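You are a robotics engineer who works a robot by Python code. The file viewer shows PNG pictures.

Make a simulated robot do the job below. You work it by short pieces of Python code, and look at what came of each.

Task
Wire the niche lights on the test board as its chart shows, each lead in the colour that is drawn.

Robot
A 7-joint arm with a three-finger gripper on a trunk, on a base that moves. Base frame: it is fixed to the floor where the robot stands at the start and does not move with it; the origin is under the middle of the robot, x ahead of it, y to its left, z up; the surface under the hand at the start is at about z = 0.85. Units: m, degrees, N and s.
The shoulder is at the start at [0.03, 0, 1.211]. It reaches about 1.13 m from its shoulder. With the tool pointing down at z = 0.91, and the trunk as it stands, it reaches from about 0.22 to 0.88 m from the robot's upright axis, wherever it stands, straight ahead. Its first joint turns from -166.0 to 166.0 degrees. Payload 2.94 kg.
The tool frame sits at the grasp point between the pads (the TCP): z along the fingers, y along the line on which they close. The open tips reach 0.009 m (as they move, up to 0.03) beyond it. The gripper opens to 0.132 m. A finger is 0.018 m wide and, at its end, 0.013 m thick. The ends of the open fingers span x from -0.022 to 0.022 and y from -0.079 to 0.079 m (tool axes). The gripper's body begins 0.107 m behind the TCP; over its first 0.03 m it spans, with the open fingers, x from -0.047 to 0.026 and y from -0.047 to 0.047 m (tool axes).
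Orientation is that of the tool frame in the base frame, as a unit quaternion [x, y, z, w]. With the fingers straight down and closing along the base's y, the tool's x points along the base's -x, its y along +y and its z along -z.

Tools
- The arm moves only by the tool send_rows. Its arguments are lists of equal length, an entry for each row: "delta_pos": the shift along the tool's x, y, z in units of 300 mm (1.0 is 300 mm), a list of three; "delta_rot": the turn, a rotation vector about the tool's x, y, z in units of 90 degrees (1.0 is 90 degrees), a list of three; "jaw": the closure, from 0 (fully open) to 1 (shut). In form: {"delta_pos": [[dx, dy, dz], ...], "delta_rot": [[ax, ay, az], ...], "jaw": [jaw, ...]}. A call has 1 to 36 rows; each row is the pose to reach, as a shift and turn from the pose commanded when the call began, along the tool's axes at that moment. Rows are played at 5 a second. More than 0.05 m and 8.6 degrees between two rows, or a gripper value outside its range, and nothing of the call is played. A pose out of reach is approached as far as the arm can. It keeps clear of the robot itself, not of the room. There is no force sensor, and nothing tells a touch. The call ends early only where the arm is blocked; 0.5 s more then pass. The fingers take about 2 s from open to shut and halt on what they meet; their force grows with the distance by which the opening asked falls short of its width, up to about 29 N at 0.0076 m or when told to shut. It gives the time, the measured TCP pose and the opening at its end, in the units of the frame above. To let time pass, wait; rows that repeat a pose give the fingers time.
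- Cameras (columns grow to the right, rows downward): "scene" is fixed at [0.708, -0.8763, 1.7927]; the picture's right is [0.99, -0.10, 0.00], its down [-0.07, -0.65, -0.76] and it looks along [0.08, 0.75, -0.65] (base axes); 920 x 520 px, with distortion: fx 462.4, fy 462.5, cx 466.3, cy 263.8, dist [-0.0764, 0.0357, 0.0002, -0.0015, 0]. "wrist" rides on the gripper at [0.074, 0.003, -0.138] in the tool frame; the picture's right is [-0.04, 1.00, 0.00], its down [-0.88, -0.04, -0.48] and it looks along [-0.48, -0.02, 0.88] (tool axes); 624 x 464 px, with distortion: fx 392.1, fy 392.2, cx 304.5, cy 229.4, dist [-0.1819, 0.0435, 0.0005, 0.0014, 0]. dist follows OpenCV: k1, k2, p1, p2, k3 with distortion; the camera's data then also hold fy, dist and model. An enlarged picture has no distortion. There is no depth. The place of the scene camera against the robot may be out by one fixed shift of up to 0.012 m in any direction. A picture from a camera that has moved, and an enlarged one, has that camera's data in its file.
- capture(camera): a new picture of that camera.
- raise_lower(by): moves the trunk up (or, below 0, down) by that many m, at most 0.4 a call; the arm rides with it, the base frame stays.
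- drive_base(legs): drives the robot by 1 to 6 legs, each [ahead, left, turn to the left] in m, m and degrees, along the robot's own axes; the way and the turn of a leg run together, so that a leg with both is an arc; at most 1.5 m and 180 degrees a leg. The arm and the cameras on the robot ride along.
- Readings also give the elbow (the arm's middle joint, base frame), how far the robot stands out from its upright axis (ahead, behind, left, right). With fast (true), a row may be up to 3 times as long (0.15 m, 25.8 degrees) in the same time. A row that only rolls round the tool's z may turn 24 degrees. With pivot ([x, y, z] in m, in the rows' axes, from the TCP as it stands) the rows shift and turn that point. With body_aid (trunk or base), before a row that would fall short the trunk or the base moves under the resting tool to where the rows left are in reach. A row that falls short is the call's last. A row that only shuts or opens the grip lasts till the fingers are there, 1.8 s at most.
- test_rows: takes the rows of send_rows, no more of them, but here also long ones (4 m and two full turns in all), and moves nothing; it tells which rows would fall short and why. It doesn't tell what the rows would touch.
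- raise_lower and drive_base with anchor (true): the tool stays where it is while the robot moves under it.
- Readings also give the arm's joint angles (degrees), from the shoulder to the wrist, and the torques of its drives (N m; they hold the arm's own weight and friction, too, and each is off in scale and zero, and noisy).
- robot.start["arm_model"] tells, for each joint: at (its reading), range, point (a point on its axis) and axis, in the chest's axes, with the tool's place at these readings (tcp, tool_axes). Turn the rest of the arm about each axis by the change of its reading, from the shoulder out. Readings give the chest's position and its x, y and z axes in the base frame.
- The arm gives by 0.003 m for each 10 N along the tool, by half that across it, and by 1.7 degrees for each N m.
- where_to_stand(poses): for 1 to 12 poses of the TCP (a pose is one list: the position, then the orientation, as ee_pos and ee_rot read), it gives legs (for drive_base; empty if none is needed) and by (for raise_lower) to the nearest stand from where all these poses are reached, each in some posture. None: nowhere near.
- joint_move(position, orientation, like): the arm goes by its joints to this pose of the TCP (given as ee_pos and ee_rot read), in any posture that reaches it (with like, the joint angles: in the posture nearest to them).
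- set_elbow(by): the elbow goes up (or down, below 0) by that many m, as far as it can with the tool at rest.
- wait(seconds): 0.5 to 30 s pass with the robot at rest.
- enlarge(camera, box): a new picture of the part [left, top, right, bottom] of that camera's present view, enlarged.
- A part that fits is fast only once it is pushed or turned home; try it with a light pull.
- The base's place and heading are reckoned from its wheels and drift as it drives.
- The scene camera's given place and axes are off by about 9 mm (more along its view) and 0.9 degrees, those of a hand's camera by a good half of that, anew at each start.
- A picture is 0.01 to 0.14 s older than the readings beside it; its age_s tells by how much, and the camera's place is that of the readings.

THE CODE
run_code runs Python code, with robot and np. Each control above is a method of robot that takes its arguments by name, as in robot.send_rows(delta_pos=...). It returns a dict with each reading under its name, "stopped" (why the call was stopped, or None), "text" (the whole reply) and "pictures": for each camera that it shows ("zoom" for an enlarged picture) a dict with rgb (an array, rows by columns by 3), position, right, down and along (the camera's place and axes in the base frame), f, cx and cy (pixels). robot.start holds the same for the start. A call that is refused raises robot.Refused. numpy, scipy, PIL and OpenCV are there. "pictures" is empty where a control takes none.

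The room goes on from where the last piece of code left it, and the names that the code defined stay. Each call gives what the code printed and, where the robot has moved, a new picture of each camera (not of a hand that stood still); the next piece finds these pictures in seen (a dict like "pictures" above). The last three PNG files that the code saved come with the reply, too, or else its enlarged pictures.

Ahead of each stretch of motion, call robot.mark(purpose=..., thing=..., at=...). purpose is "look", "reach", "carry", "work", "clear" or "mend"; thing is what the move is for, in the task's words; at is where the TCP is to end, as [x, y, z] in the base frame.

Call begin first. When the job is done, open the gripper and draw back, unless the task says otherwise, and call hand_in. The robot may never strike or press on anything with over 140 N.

Request:
begin()

```text
The code runs in /workdir/runs/start0.
time: 0.0
ee_pos: [0.4651, 0.1102, 1.3392]
ee_rot: [-0.001, 1.0, -0.001, -0.001]
gripper_width: 0.1317
joint angles: [-14.1, -5.9, 9.3, 98.6, 0.0, 77.9, 14.1]
joint torques: [-0.13, -15.71, -16.01, -13.5, 0.21, -0.03, 0.05]
elbow: [0.0619, 0.0068, 1.6516]
trunk travel left (down, up): [-0.275, 0.265]
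robot x, y, heading: [0.0061, 0.0033, 0.2]
stands out: [0.514, 0.27, 0.277, 0.27]
chest position: [0.0028, 0.0021, 1.2109]
chest axes: [[1.0, 0.0, -0.0029], [0.0, 1.0, -0.0015], [0.0029, 0.0015, 1.0]]
at 0 s; pictures: scene, wrist
```

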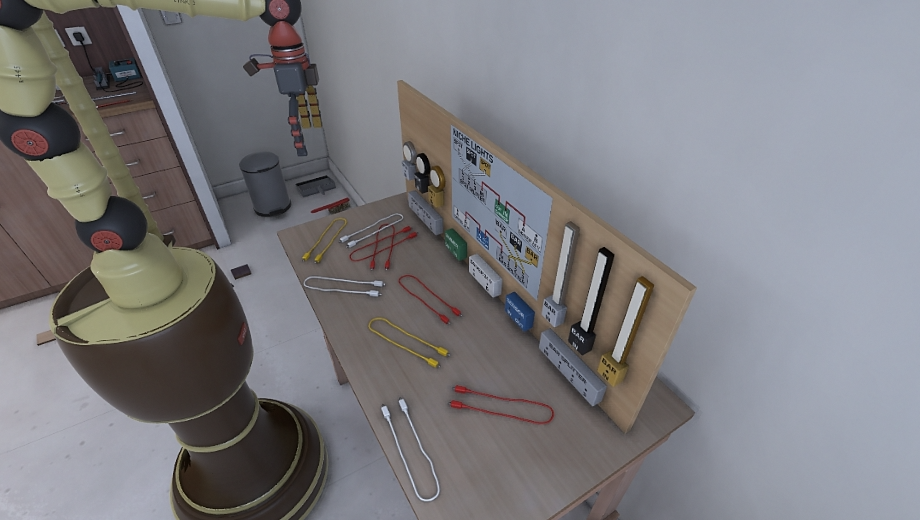

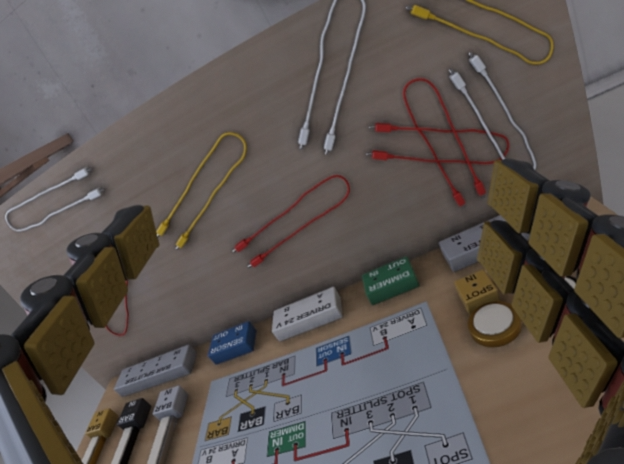

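```python
import json
print(robot.start.keys())
for k,v in robot.start.items():
    if k not in('pictures',): print(k, v)
for c,p in robot.start['pictures'].items():
    print(c,{k:v for k,v in p.items() if k!='rgb'})
z=robot.enlarge(camera='scene',box=[440,115,570,305])
z2=robot.enlarge(camera='wrist',box=[190,290,490,464])
```

```text
dict_keys(['stopped', 'text', 'time', 'ee_pos', 'ee_rot', 'gripper_width', 'joint angles', 'joint torques', 'elbow', 'trunk travel left (down, up)', 'robot x, y, heading', 'stands out', 'chest position', 'chest axes', 'pictures', 'arm_model'])
stopped None
text time: 0.0
ee_pos: [0.4651, 0.1102, 1.3392]
ee_rot: [-0.001, 1.0, -0.001, -0.001]
gripper_width: 0.1317
joint angles: [-14.1, -5.9, 9.3, 98.6, 0.0, 77.9, 14.1]
joint torques: [-0.13, -15.71, -16.01, -13.5, 0.21, -0.03, 0.05]
elbow: [0.0619, 0.0068, 1.6516]
trunk travel left (down, up): [-0.275, 0.265]
robot x, y, heading: [0.0061, 0.0033, 0.2]
stands out: [0.514, 0.27, 0.277, 0.27]
chest position: [0.0028, 0.0021, 1.2109]
chest axes: [[1.0, 0.0, -0.0029], [0.0, 1.0, -0.0015], [0.0029, 0.0015, 1.0]]
time 0.0
ee_pos [0.4651, 0.1102, 1.3392]
ee_rot [-0.001, 1.0, -0.001, -0.001]
gripper_width 0.1317
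joint angles [-14.1, -5.9, 9.3, 98.6, 0.0, 77.9, 14.1]
joint torques [-0.13, -15.71, -16.01, -13.5, 0.21, -0.03, 0.05]
elbow [0.0619, 0.0068, 1.6516]
trunk travel left (down, up) [-0.275, 0.265]
robot x, y, heading [0.0061, 0.0033, 0.2]
stands out [0.514, 0.27, 0.277, 0.27]
chest position [0.0028, 0.0021, 1.2109]
chest axes [[1.0, 0.0, -0.0029], [0.0, 1.0, -0.0015], [0.0029, 0.0015, 1.0]]
arm_model {'at': [-14.14, -5.88, 9.32, 98.56, 0.0, 77.89, 14.14], 'range': [[-164.0, 164.0], [-84.0, 118.0], [-26.0, 95.0], [2.0, 147.0], [-164.0, 164.0], [-115.0, 115.0], [-172.0, 172.0]], 'point': [[0.027, -0.0016, -0.1768], [0.0265, -0.0019, 0.0011], [0.0036, -0.0078, 0.2235], [0.0562, 0.0053, 0.4444], [0.1899, 0.0389, 0.458], [0.4563, 0.1061, 0.4005], [0.4566, 0.1063, 0.3305]], 'axis': [[0.0029, 0.0015, -1.0], [-0.2443, 0.9697, 0.0008], [-0.2443, 0.9697, 0.0008], [-0.2443, 0.9697, 0.0008], [0.9491, 0.2393, -0.2048], [-0.2443, 0.9697, 0.0008], [0.0048, 0.002, -1.0]], 'slides': [False, False, False, False, False, False, False], 'tcp': [0.4576, 0.1067, 0.1325], 'tool_axes': [[-1.0, 0.0, -0.0048], [0.0, 1.0, 0.002], [0.0048, 0.002, -1.0]]}
scene {'position': array([ 0.708 , -0.8763,  1.7927]), 'right': array([ 0.9946, -0.1036,  0.    ]), 'down': array([-0.0677, -0.6501, -0.7568]), 'along': array([ 0.0784,  0.7528, -0.6536]), 'f': 462.4, 'cx': 466.3, 'cy': 263.8, 'fy': 462.5, 'dist': array([-0.0764,  0.0357,  0.0002, -0.0015,  0.    ]), 'model': 'radial', 'age_s': 0.038}
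wrist {'position': array([0.3924, 0.114 , 1.476 ]), 'right': array([ 0.0438,  0.9991, -0.0011]), 'down': array([ 0.8797, -0.038 ,  0.4742]), 'along': array([ 0.4736, -0.0217, -0.8805]), 'f': 392.1, 'cx': 304.5, 'cy': 229.4, 'fy': 392.2, 'dist': array([-0.1819,  0.0435,  0.0005,  0.0014,  0.    ]), 'model': 'radial', 'age_s': 0.048}
at 0 s; pictures: 002_zoom.png, 003_zoom.png
```

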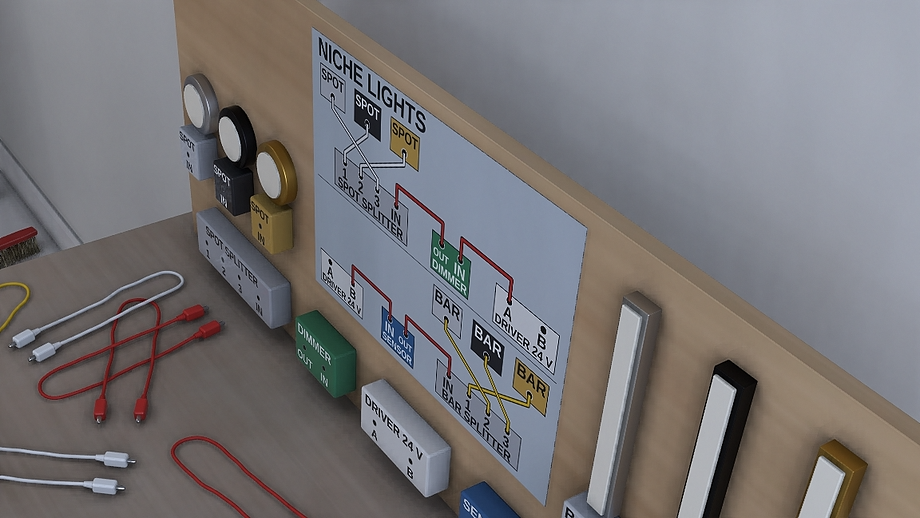

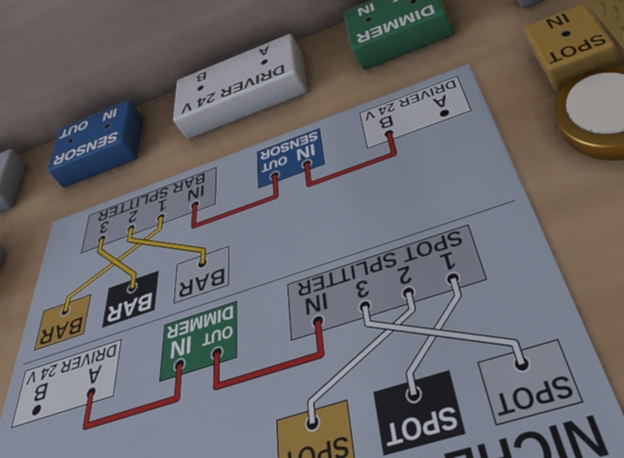

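```python
from PIL import Image
def zoom(cam,box,name=None):
    r=robot.enlarge(camera=cam,box=box)
    p=r['pictures']['zoom']
    if name: Image.fromarray(p['rgb']).save(name)
    return p
a=zoom('scene',[440,120,560,220],'a.png')
b=zoom('scene',[440,195,560,305],'b.png')
c=zoom('wrist',[190,300,470,464],'c.png')
print({k:v for k,v in a.items() if k!='rgb'}, a['rgb'].shape)
```

```text
{'position': array([ 0.708 , -0.8763,  1.7927]), 'right': array([ 0.9946, -0.1036,  0.    ]), 'down': array([-0.0677, -0.6501, -0.7568]), 'along': array([ 0.0784,  0.7528, -0.6536]), 'f': 2356.8, 'cx': 285.5, 'cy': 740.8, 'age_s': 0.038} (518, 920, 3)
at 0 s; pictures: a.png, b.png, c.png
```

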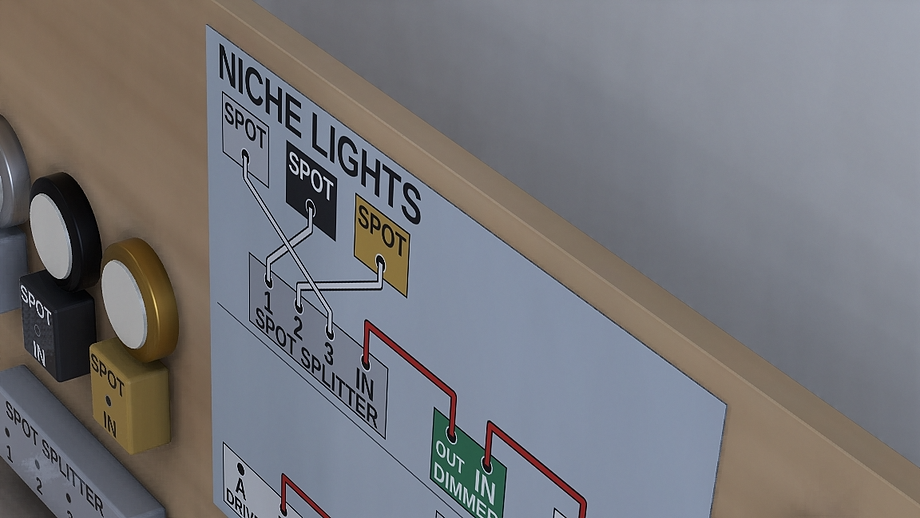

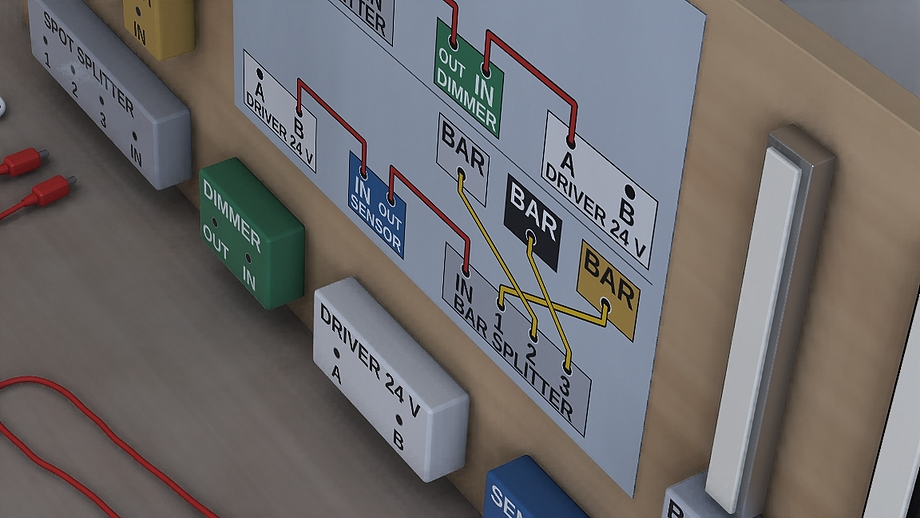

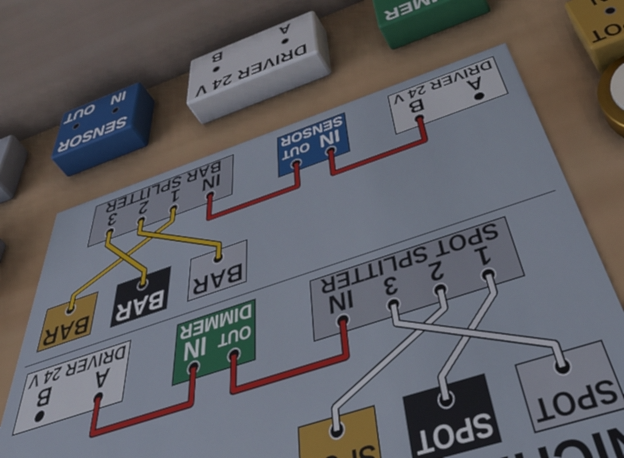

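```python
a=zoom('scene',[270,190,480,320],'a.png')
b=zoom('scene',[340,300,640,520],'b.png')
c=zoom('wrist',[0,130,260,400],'c.png')
```

```text
at 0 s; pictures: a.png, b.png, c.png
```

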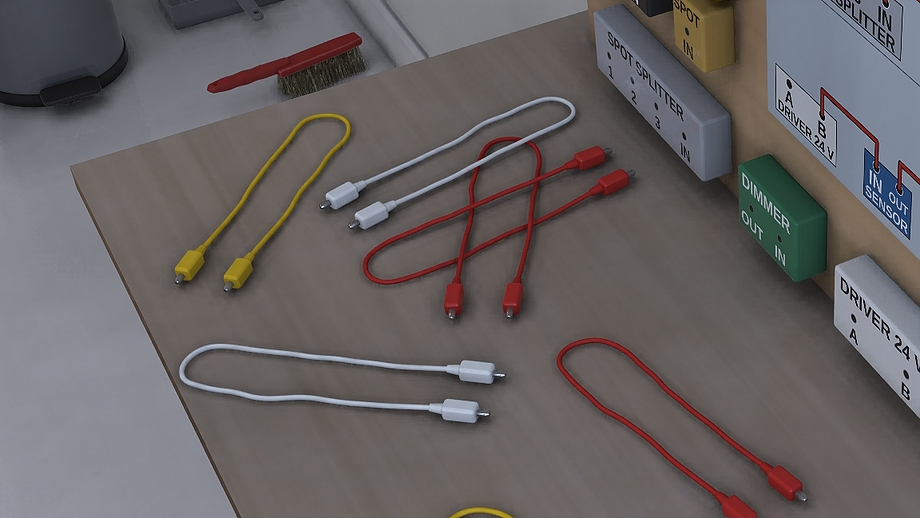

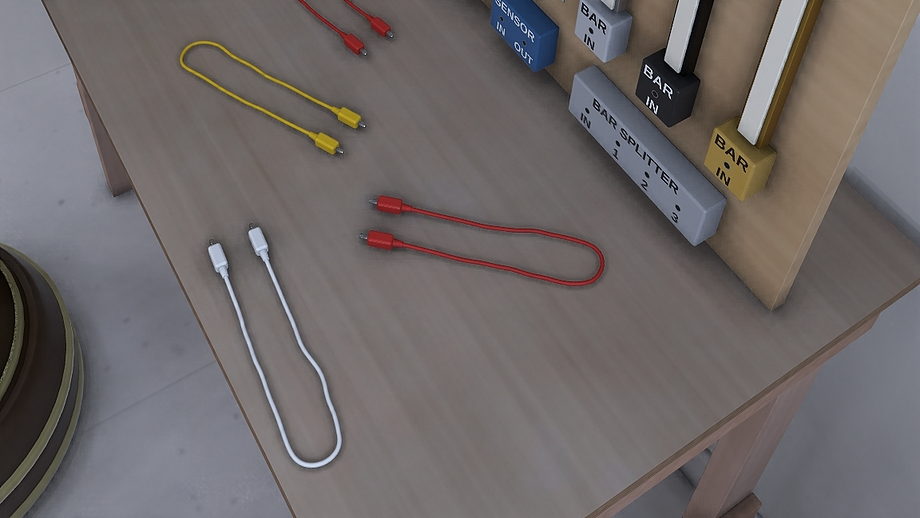

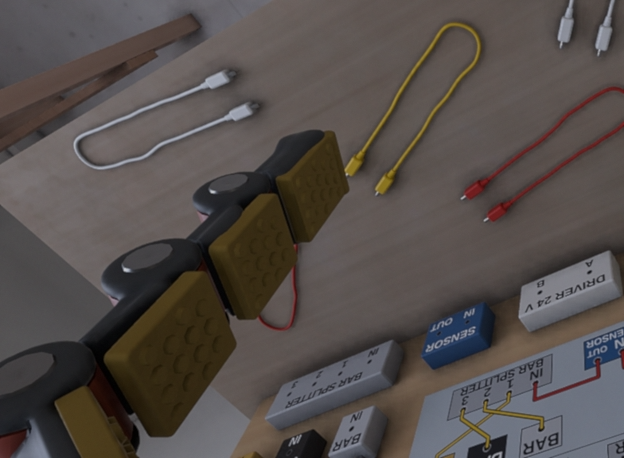

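```python
a=zoom('scene',[0,0,360,300],'a.png')
b=zoom('scene',[560,330,760,520],'b.png')
c=zoom('wrist',[340,0,624,240],'c.png')
```

```text
at 0 s; pictures: a.png, b.png, c.png
```

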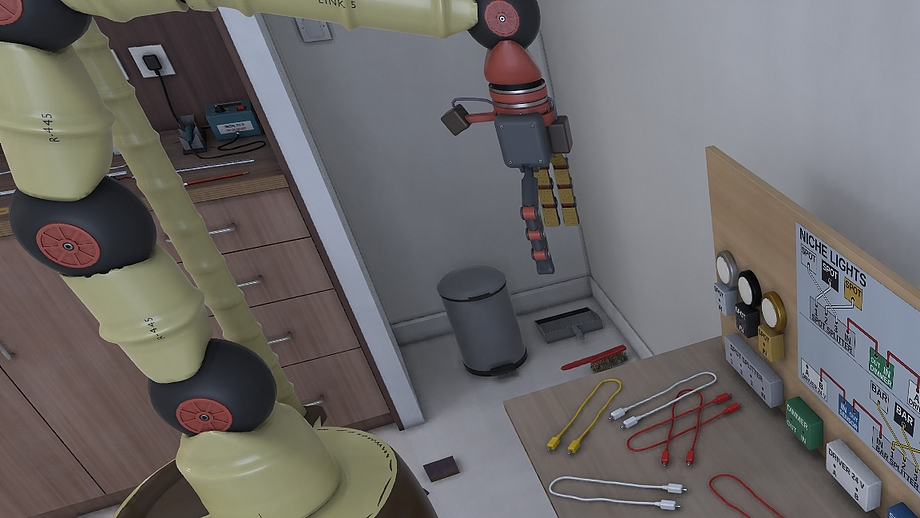

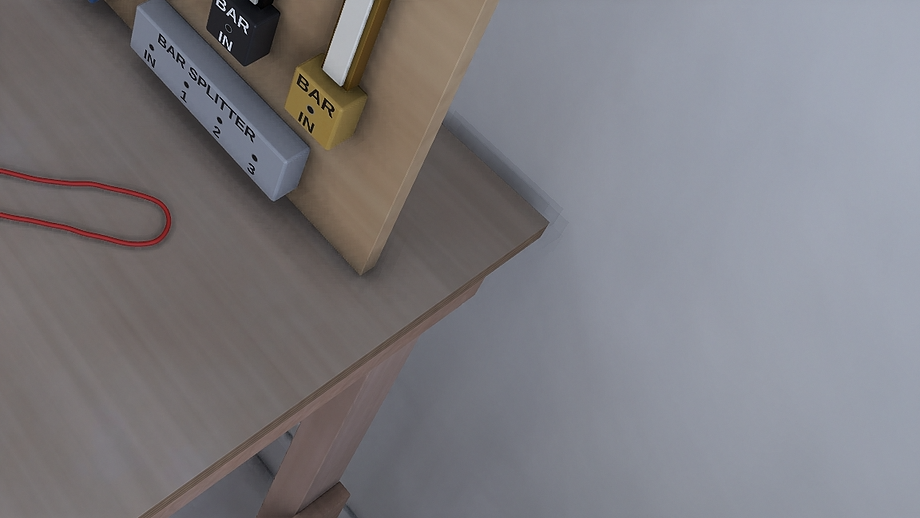

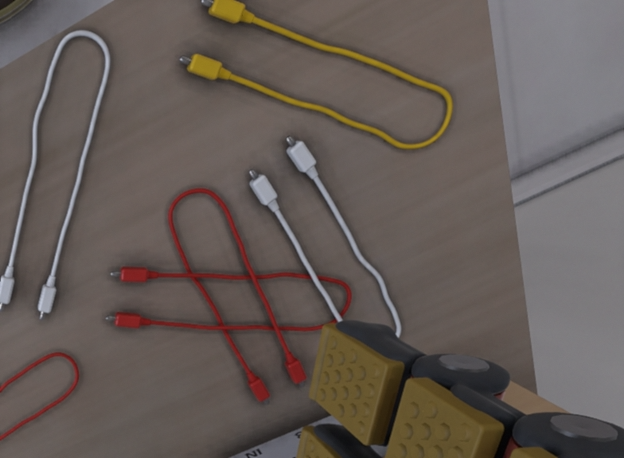

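```python
import cv2
p=zoom('scene',[410,110,600,310],'a.png')
img=p['rgb']; print(img.shape, p['f'],p['cx'],p['cy'])
```

```text
(518, 920, 3) 1180.9 358.8 398.5
at 0 s; pictures: a.png
```

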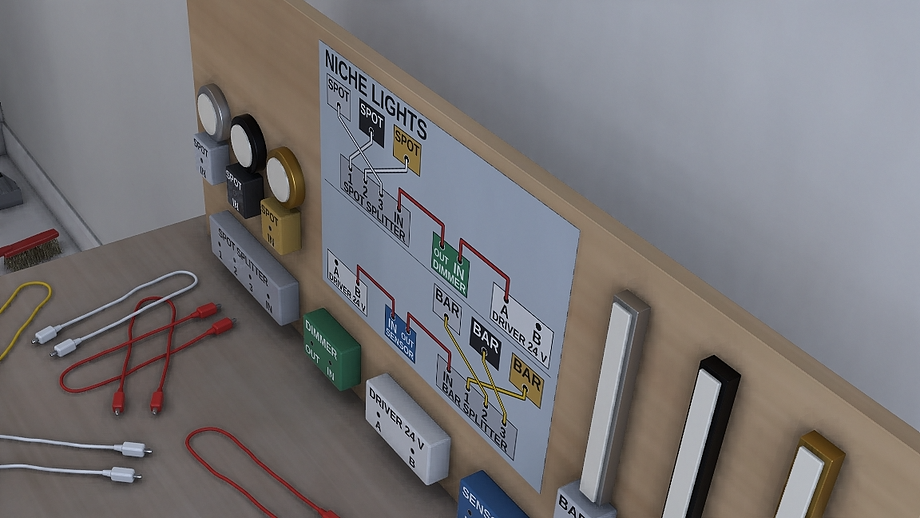

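```python
src=np.float32([[319,40],[580,231],[540,493],[322,275]])
dst=np.float32([[50,50],[950,50],[950,800],[50,800]])
H=cv2.getPerspectiveTransform(src,dst)
out=cv2.warpPerspective(img,H,(1000,850),flags=cv2.INTER_CUBIC)
Image.fromarray(out).save('a.png')
b=zoom('scene',[445,175,515,235],'b.png')
c=zoom('wrist',[330,300,470,410],'c.png')
```

```text
at 0 s; pictures: a.png, b.png, c.png
```

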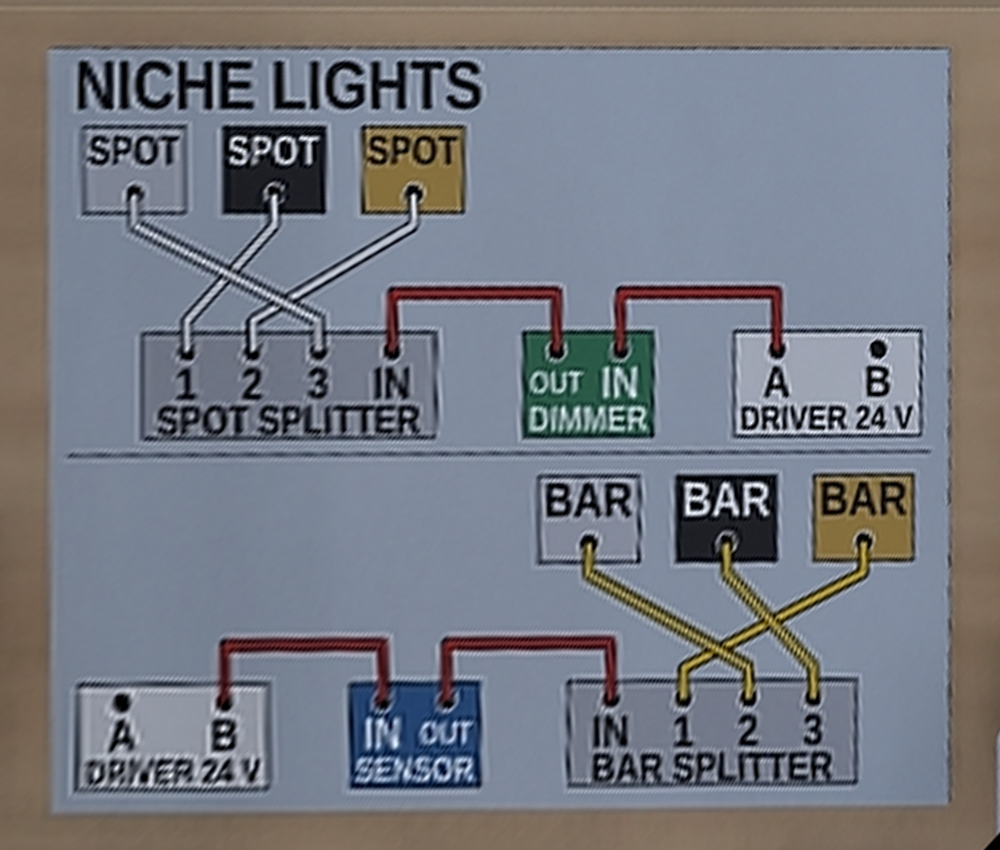

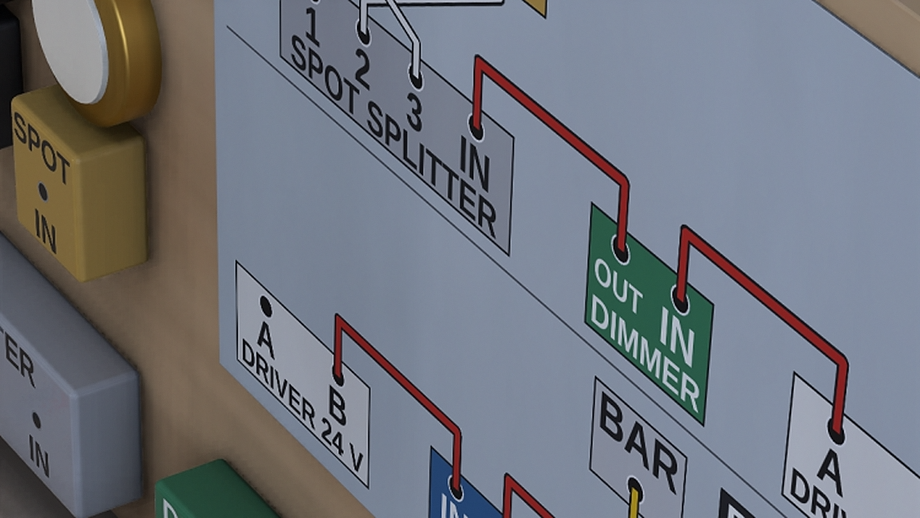

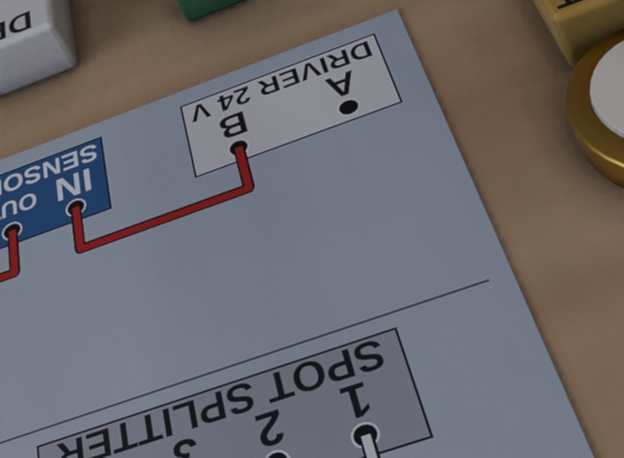

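```python
def Rcam(p): return np.array([p['right'],p['down'],p['along']])
def Kof(p): return np.array([[p['f'],0,p['cx']],[0,p.get('fy',p['f']),p['cy']],[0,0,1.]])
def proj(p,P):
    P=np.atleast_2d(np.array(P,float)); X=(P-p['position'])@Rcam(p).T
    x=X[:,0]/X[:,2]; y=X[:,1]/X[:,2]
    if 'dist' in p:
        k1,k2,p1,p2,k3=p['dist']; r2=x*x+y*y; d=1+k1*r2+k2*r2**2+k3*r2**3
        x,y=x*d+2*p1*x*y+p2*(r2+2*x*x), y*d+p1*(r2+2*y*y)+2*p2*x*y
    uv=np.c_[p['f']*x+p['cx'],p.get('fy',p['f'])*y+p['cy']]
    uv[X[:,2]<=0]=-1e4
    return uv
def ray(p,uv):
    uv=np.array(uv,float).reshape(-1,1,2)
    d=p.get('dist',np.zeros(5))
    xy=cv2.undistortPointsIter(uv,Kof(p),np.array(d,float),None,None,(cv2.TERM_CRITERIA_COUNT|cv2.TERM_CRITERIA_EPS,100,1e-10)).reshape(-1,2)
    D=np.c_[xy,np.ones(len(xy))]@Rcam(p)
    return D/np.linalg.norm(D,axis=1,keepdims=True)
def onz(p,uv,z):
    D=ray(p,uv); t=(z-p['position'][2])/D[:,2]
    return p['position']+D*t[:,None]
def ortho(p,z,xr,yr,res=0.002):
    xs=np.arange(xr[1],xr[0],-res); ys=np.arange(yr[1],yr[0],-res)
    X,Y=np.meshgrid(xs,ys,indexing='ij')
    uv=proj(p,np.c_[X.ravel(),Y.ravel(),np.full(X.size,z)]).astype(np.float32)
    return cv2.remap(p['rgb'],uv[:,0].reshape(X.shape),uv[:,1].reshape(X.shape),cv2.INTER_CUBIC)
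S0=robot.start['pictures']['scene']; W0=robot.start['pictures']['wrist']
o1=ortho(S0,0.85,(0.0,1.4),(-1.0,1.0)); o2=ortho(W0,0.85,(0.0,1.4),(-1.0,1.0))
Image.fromarray(o1).save('a.png');Image.fromarray(o2).save('b.png')
print(onz(S0,[[278,232],[694,412],[627,432],[415,519],[560,519],[406,192]],0.85))
```

```text
[[ 0.19635921  0.44239523  0.85      ]
 [ 1.29189268 -0.36742387  0.85      ]
 [ 1.11768987 -0.39664866  0.85      ]
 [ 0.64521886 -0.52871641  0.85      ]
 [ 0.9234424  -0.55892282  0.85      ]
 [ 0.63575413  0.65014718  0.85      ]]
at 0 s; pictures: a.png, b.png
```

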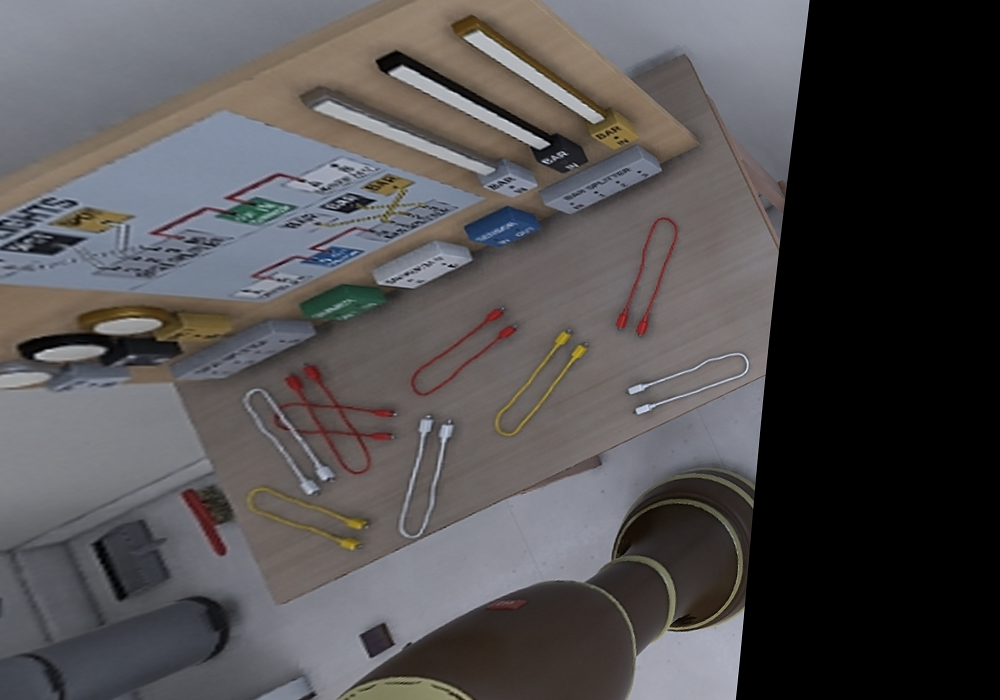

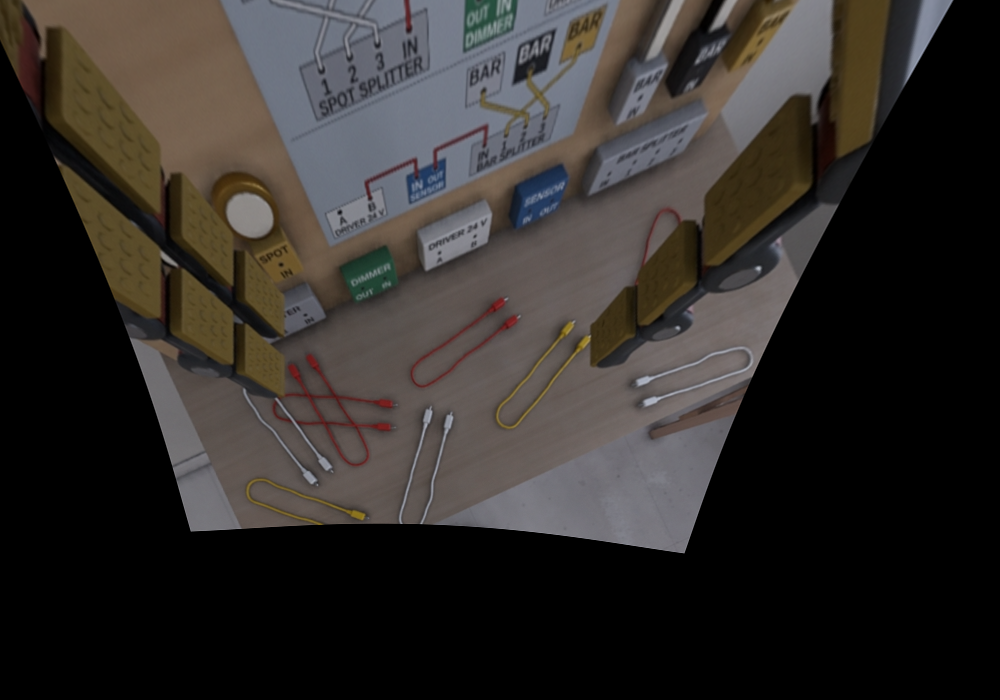

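```python
a=zoom('scene',[0,260,400,520],'a.png')
b=zoom('scene',[0,0,200,160],'b.png')
c=zoom('wrist',[0,0,340,250],'c.png')
```

```text
at 0 s; pictures: a.png, b.png, c.png
```

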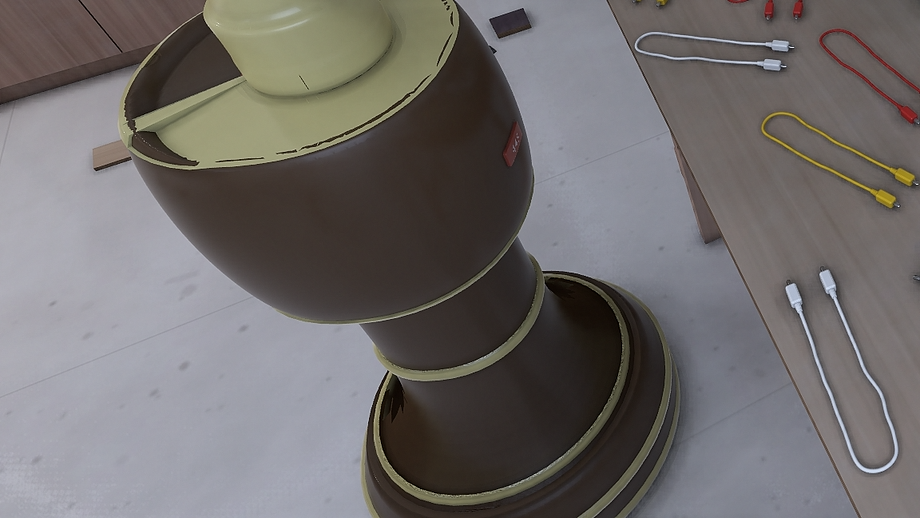

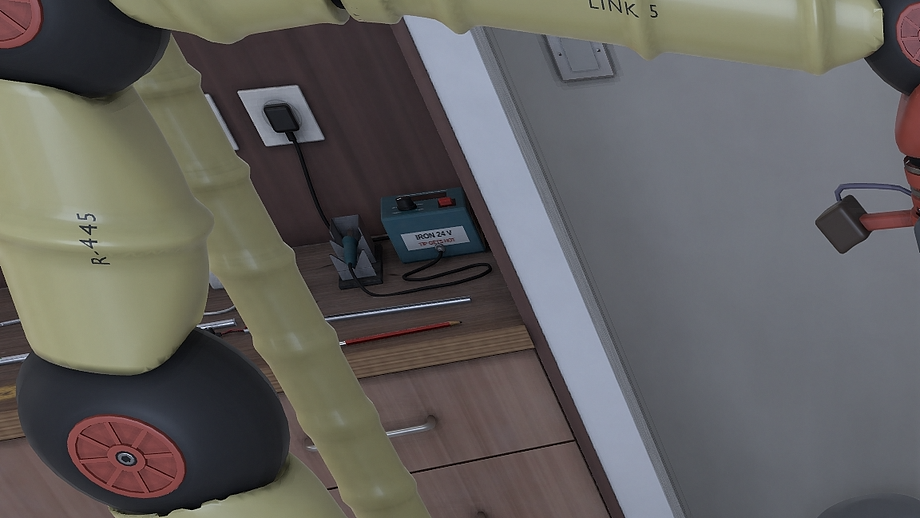

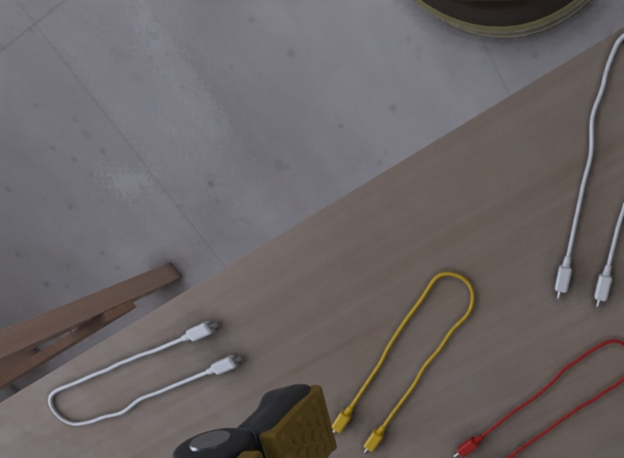

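```python
Z={}
Z['w1']=zoom('wrist',[280,105,360,165],'a.png')
Z['s1']=zoom('scene',[330,265,410,310],'b.png')
Z['s2']=zoom('scene',[220,10,380,170],'c.png')
for k in Z: print(k,Z[k]['f'],Z[k]['cx'],Z[k]['cy'])
```

```text
w1 2876.2 196.2 932.8
s1 5266.2 1561.6 -12.9
s2 1424.4 984.8 807.7
at 0 s; pictures: a.png, b.png, c.png
```

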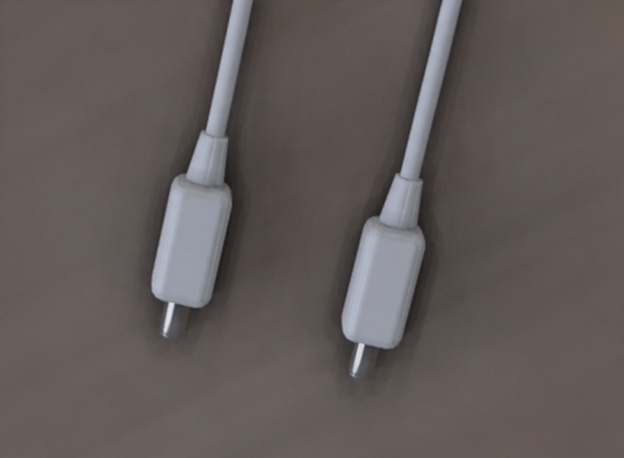

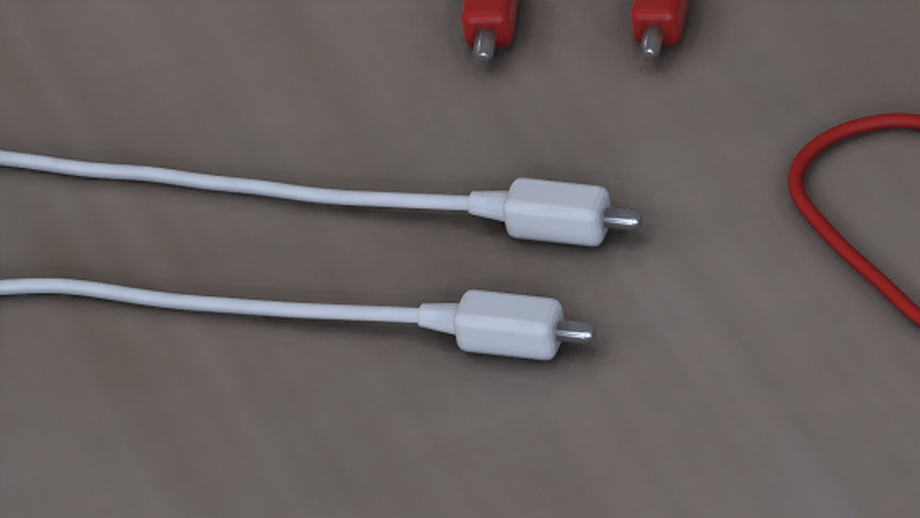

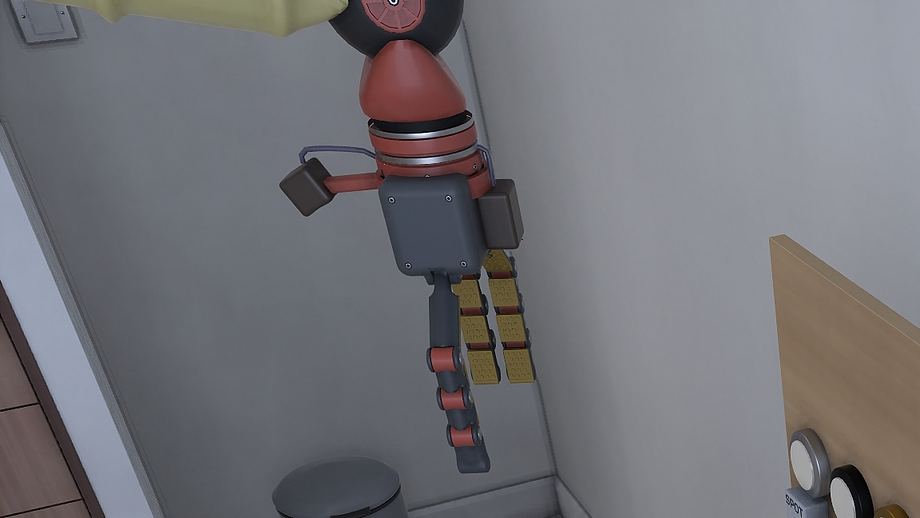

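```python
Z['sL']=zoom('scene',[385,160,505,250],'a.png')
Z['sM']=zoom('scene',[435,225,585,340],'b.png')
Z['sR']=zoom('scene',[510,300,660,410],'c.png')
for k in ['sL','sM','sR']: print(k,Z[k]['f'],Z[k]['cx'],Z[k]['cy'])
```

```text
sL 2642.4 582.2 596.3
sM 2067.0 262.5 174.3
sR 2120.4 -94.2 -166.5
at 0 s; pictures: a.png, b.png, c.png
```

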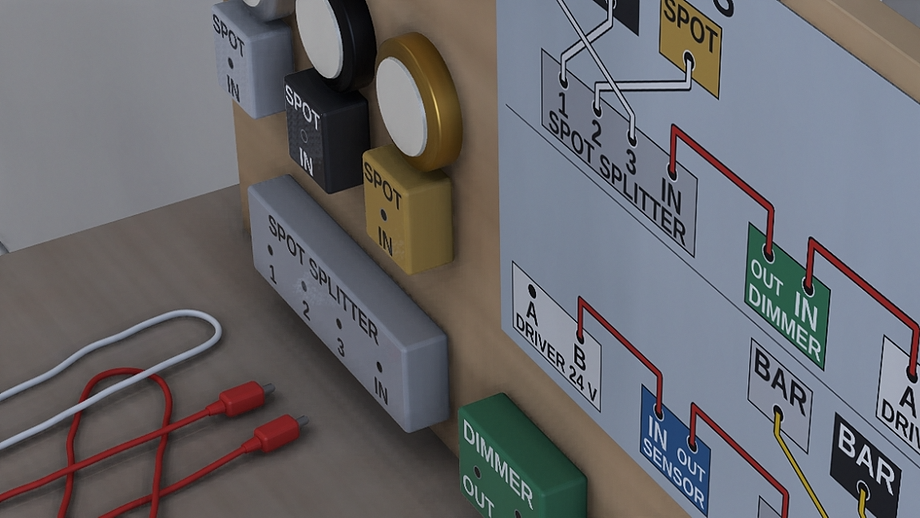

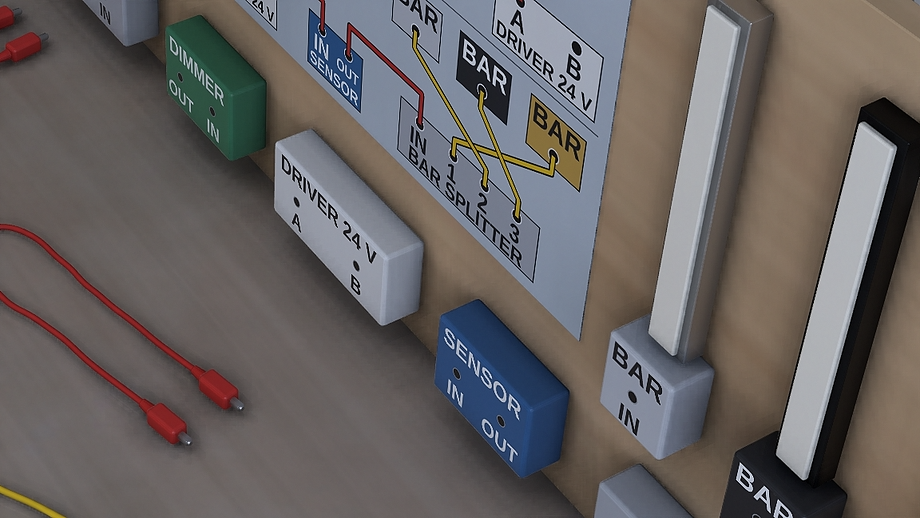

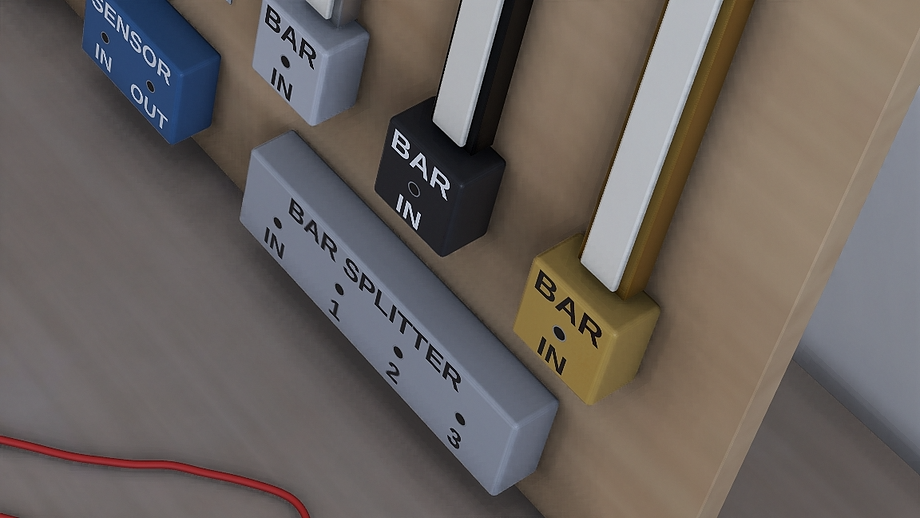

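```python
Z['wL']=zoom('wrist',[350,205,510,325],'a.png')
Z['wM']=zoom('wrist',[200,265,360,385],'b.png')
Z['wR']=zoom('wrist',[70,325,230,445],'c.png')
for k in ['wL','wM','wR']: print(k,Z[k]['f'],Z[k]['cx'],Z[k]['cy'])
```

```text
wL 1410.1 -163.1 92.6
wM 1417.8 406.1 -129.3
wR 1205.6 841.9 -299.4
at 0 s; pictures: a.png, b.png, c.png
```

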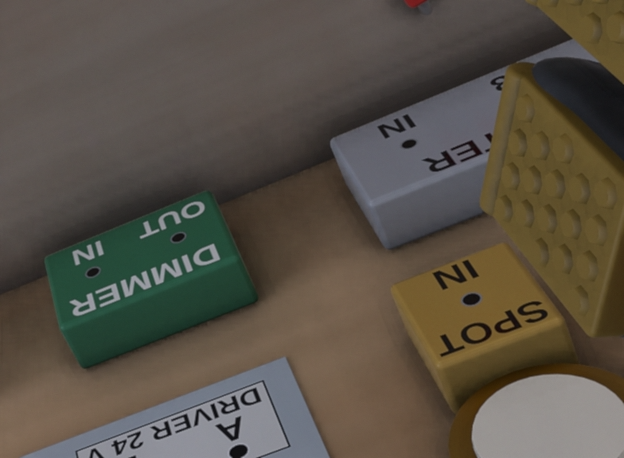

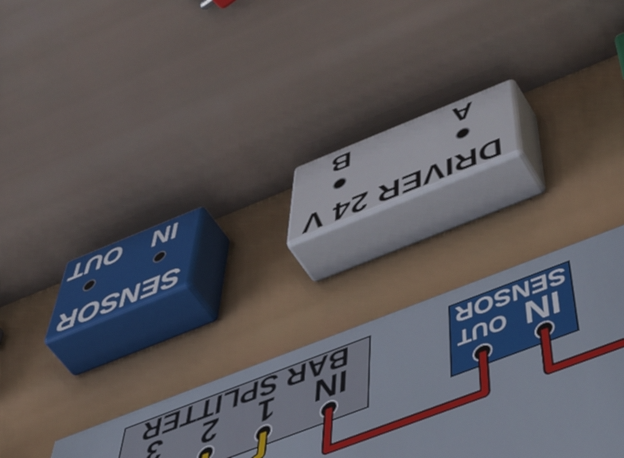

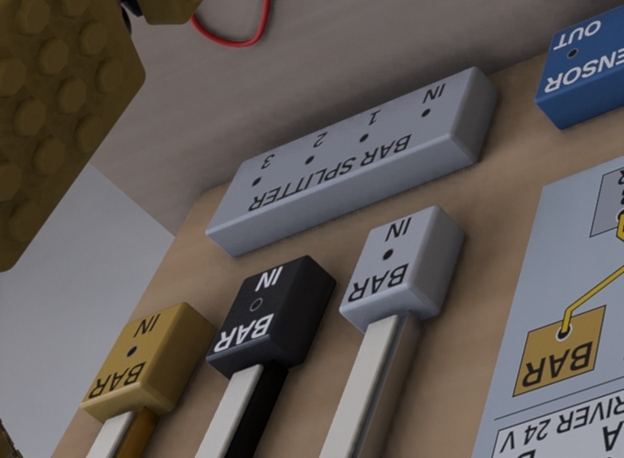

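```python
obs0={
'spS':[('sL',230.5,63)],'spK':[('sL',304,135)],'spG':[('sL',384,214.5),('wL',471.5,299.5)],
'ss1':[('sL',270,250)],'ss2':[('sL',304,286)],'ss3':[('sL',339.5,324)],'ssI':[('sL',379.5,368),('wL',409,143.5)],
'dO':[('sL',478,472),('sM',180,77),('wL',178,237.5)],'dI':[('sM',212.5,111),('wL',93.5,272)],
'A':[('sM',296.5,202),('wM',462.5,133)],'B':[('sM',356,266),('wM',340,183)],
'sI':[('sM',457,374),('sR',105,37.5),('wM',160,256)],'sO':[('sM',501,421),('sR',151,86.5),('wM',89.5,285.5),('wR',573,53)],
'bS':[('sM',632.5,397),('sR',285.5,61.5),('wR',388,254.5)],'bK':[('sR',414,189),('wR',256.5,304.5)],'bG':[('sR',559.5,333),('wR',132,351.5)],
'bsI':[('sR',277,222.5),('wR',426.5,112.5)],'bs1':[('sR',339,289),('wR',364,137)],'bs2':[('sR',398.5,352),('wR',309.5,159.5)],'bs3':[('sR',460,419),('wR',256,181.5)],
'tipa':[('w1',170,337),('s1',594,334)],'tipb':[('w1',357,378),('s1',640,221)],
}
def tri(rays):
    A=np.zeros((3,3));b=np.zeros(3)
    for o,d in rays:
        M=np.eye(3)-np.outer(d,d);A+=M;b+=M@o
    X=np.linalg.solve(A,b)
    return X,[np.linalg.norm(np.cross(X-o,d)) for o,d in rays]
P0={}
for k,o in obs0.items():
    if len({a[0][0] for a in o})<2: continue
    X,e=tri([(Z[a]['position'],ray(Z[a],[u,v])[0]) for a,u,v in o]);P0[k]=X
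    print(k,X.round(4),np.round(e,4))
Q=np.array([P0[k][:2] for k in P0 if not k.startswith('tip')])
c=Q.mean(0);u_,s_,vt=np.linalg.svd(Q-c);print(c,vt,np.degrees(np.arctan2(vt[1,1],vt[1,0])),(Q-c)@vt[1])
```

```text
spG [0.7319 0.3442 1.0225] [0.0075 0.0075]
ssI [0.7256 0.3581 0.9114] [0.0083 0.0083]
dO [0.772  0.255  0.9097] [0.005  0.0054 0.0105]
dI [0.7927 0.2169 0.9108] [0.0077 0.0077]
A [0.8387 0.1186 0.9104] [0.0076 0.0076]
B [0.8687 0.0553 0.9099] [0.0075 0.0075]
sI [ 0.9133 -0.0437  0.9084] [0.0049 0.0046 0.0095]
sO [ 0.9338 -0.0828  0.91  ] [0.0072 0.007  0.0071 0.007 ]
bS [ 0.9741 -0.1729  1.019 ] [0.0044 0.0042 0.0086]
bK [ 1.0159 -0.2583  1.0206] [0.0063 0.0063]
bG [ 1.056  -0.3448  1.021 ] [0.006 0.006]
bsI [ 0.9814 -0.1854  0.9104] [0.0068 0.0068]
bs1 [ 1.0025 -0.2311  0.9103] [0.0064 0.0064]
bs2 [ 1.0219 -0.2722  0.9106] [0.0062 0.0062]
bs3 [ 1.0406 -0.3133  0.9111] [0.0063 0.0063]
tipa [0.5694 0.0969 0.858 ] [0.007 0.007]
tipb [0.58   0.1374 0.8586] [0.0073 0.0073]
[ 0.91127233 -0.03708901] [[ 0.42562307 -0.90490055]
 [-0.90490055 -0.42562307]] -154.80989182110264 [ 6.21505193e-05 -2.23217948e-04  1.67922932e-03 -7.56467517e-04
 -6.06273247e-04 -8.43945439e-04  1.00839539e-03 -9.36121463e-04
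  9.95202109e-04 -5.08586680e-04 -3.17319324e-05 -3.48540706e-04
  1.92432560e-05 -1.57944517e-05  5.06458798e-04]
at 0 s; pictures: none, as the robot has not moved
```

```python
Z['sP']=zoom('scene',[335,208,425,275],'a.png')
Z['wP']=zoom('wrist',[360,70,520,215],'b.png')
Z['sH']=zoom('scene',[260,50,340,165],'c.png')
for k in ['sP','wP','sH']: print(k,Z[k]['f'],Z[k]['cx'],Z[k]['cy'])
```

```text
sP 3550.1 1125.5 431.1
wP 1122.6 -105.1 499.8
sH 1997.4 1191.1 947.5
at 0 s; pictures: a.png, b.png, c.png
```

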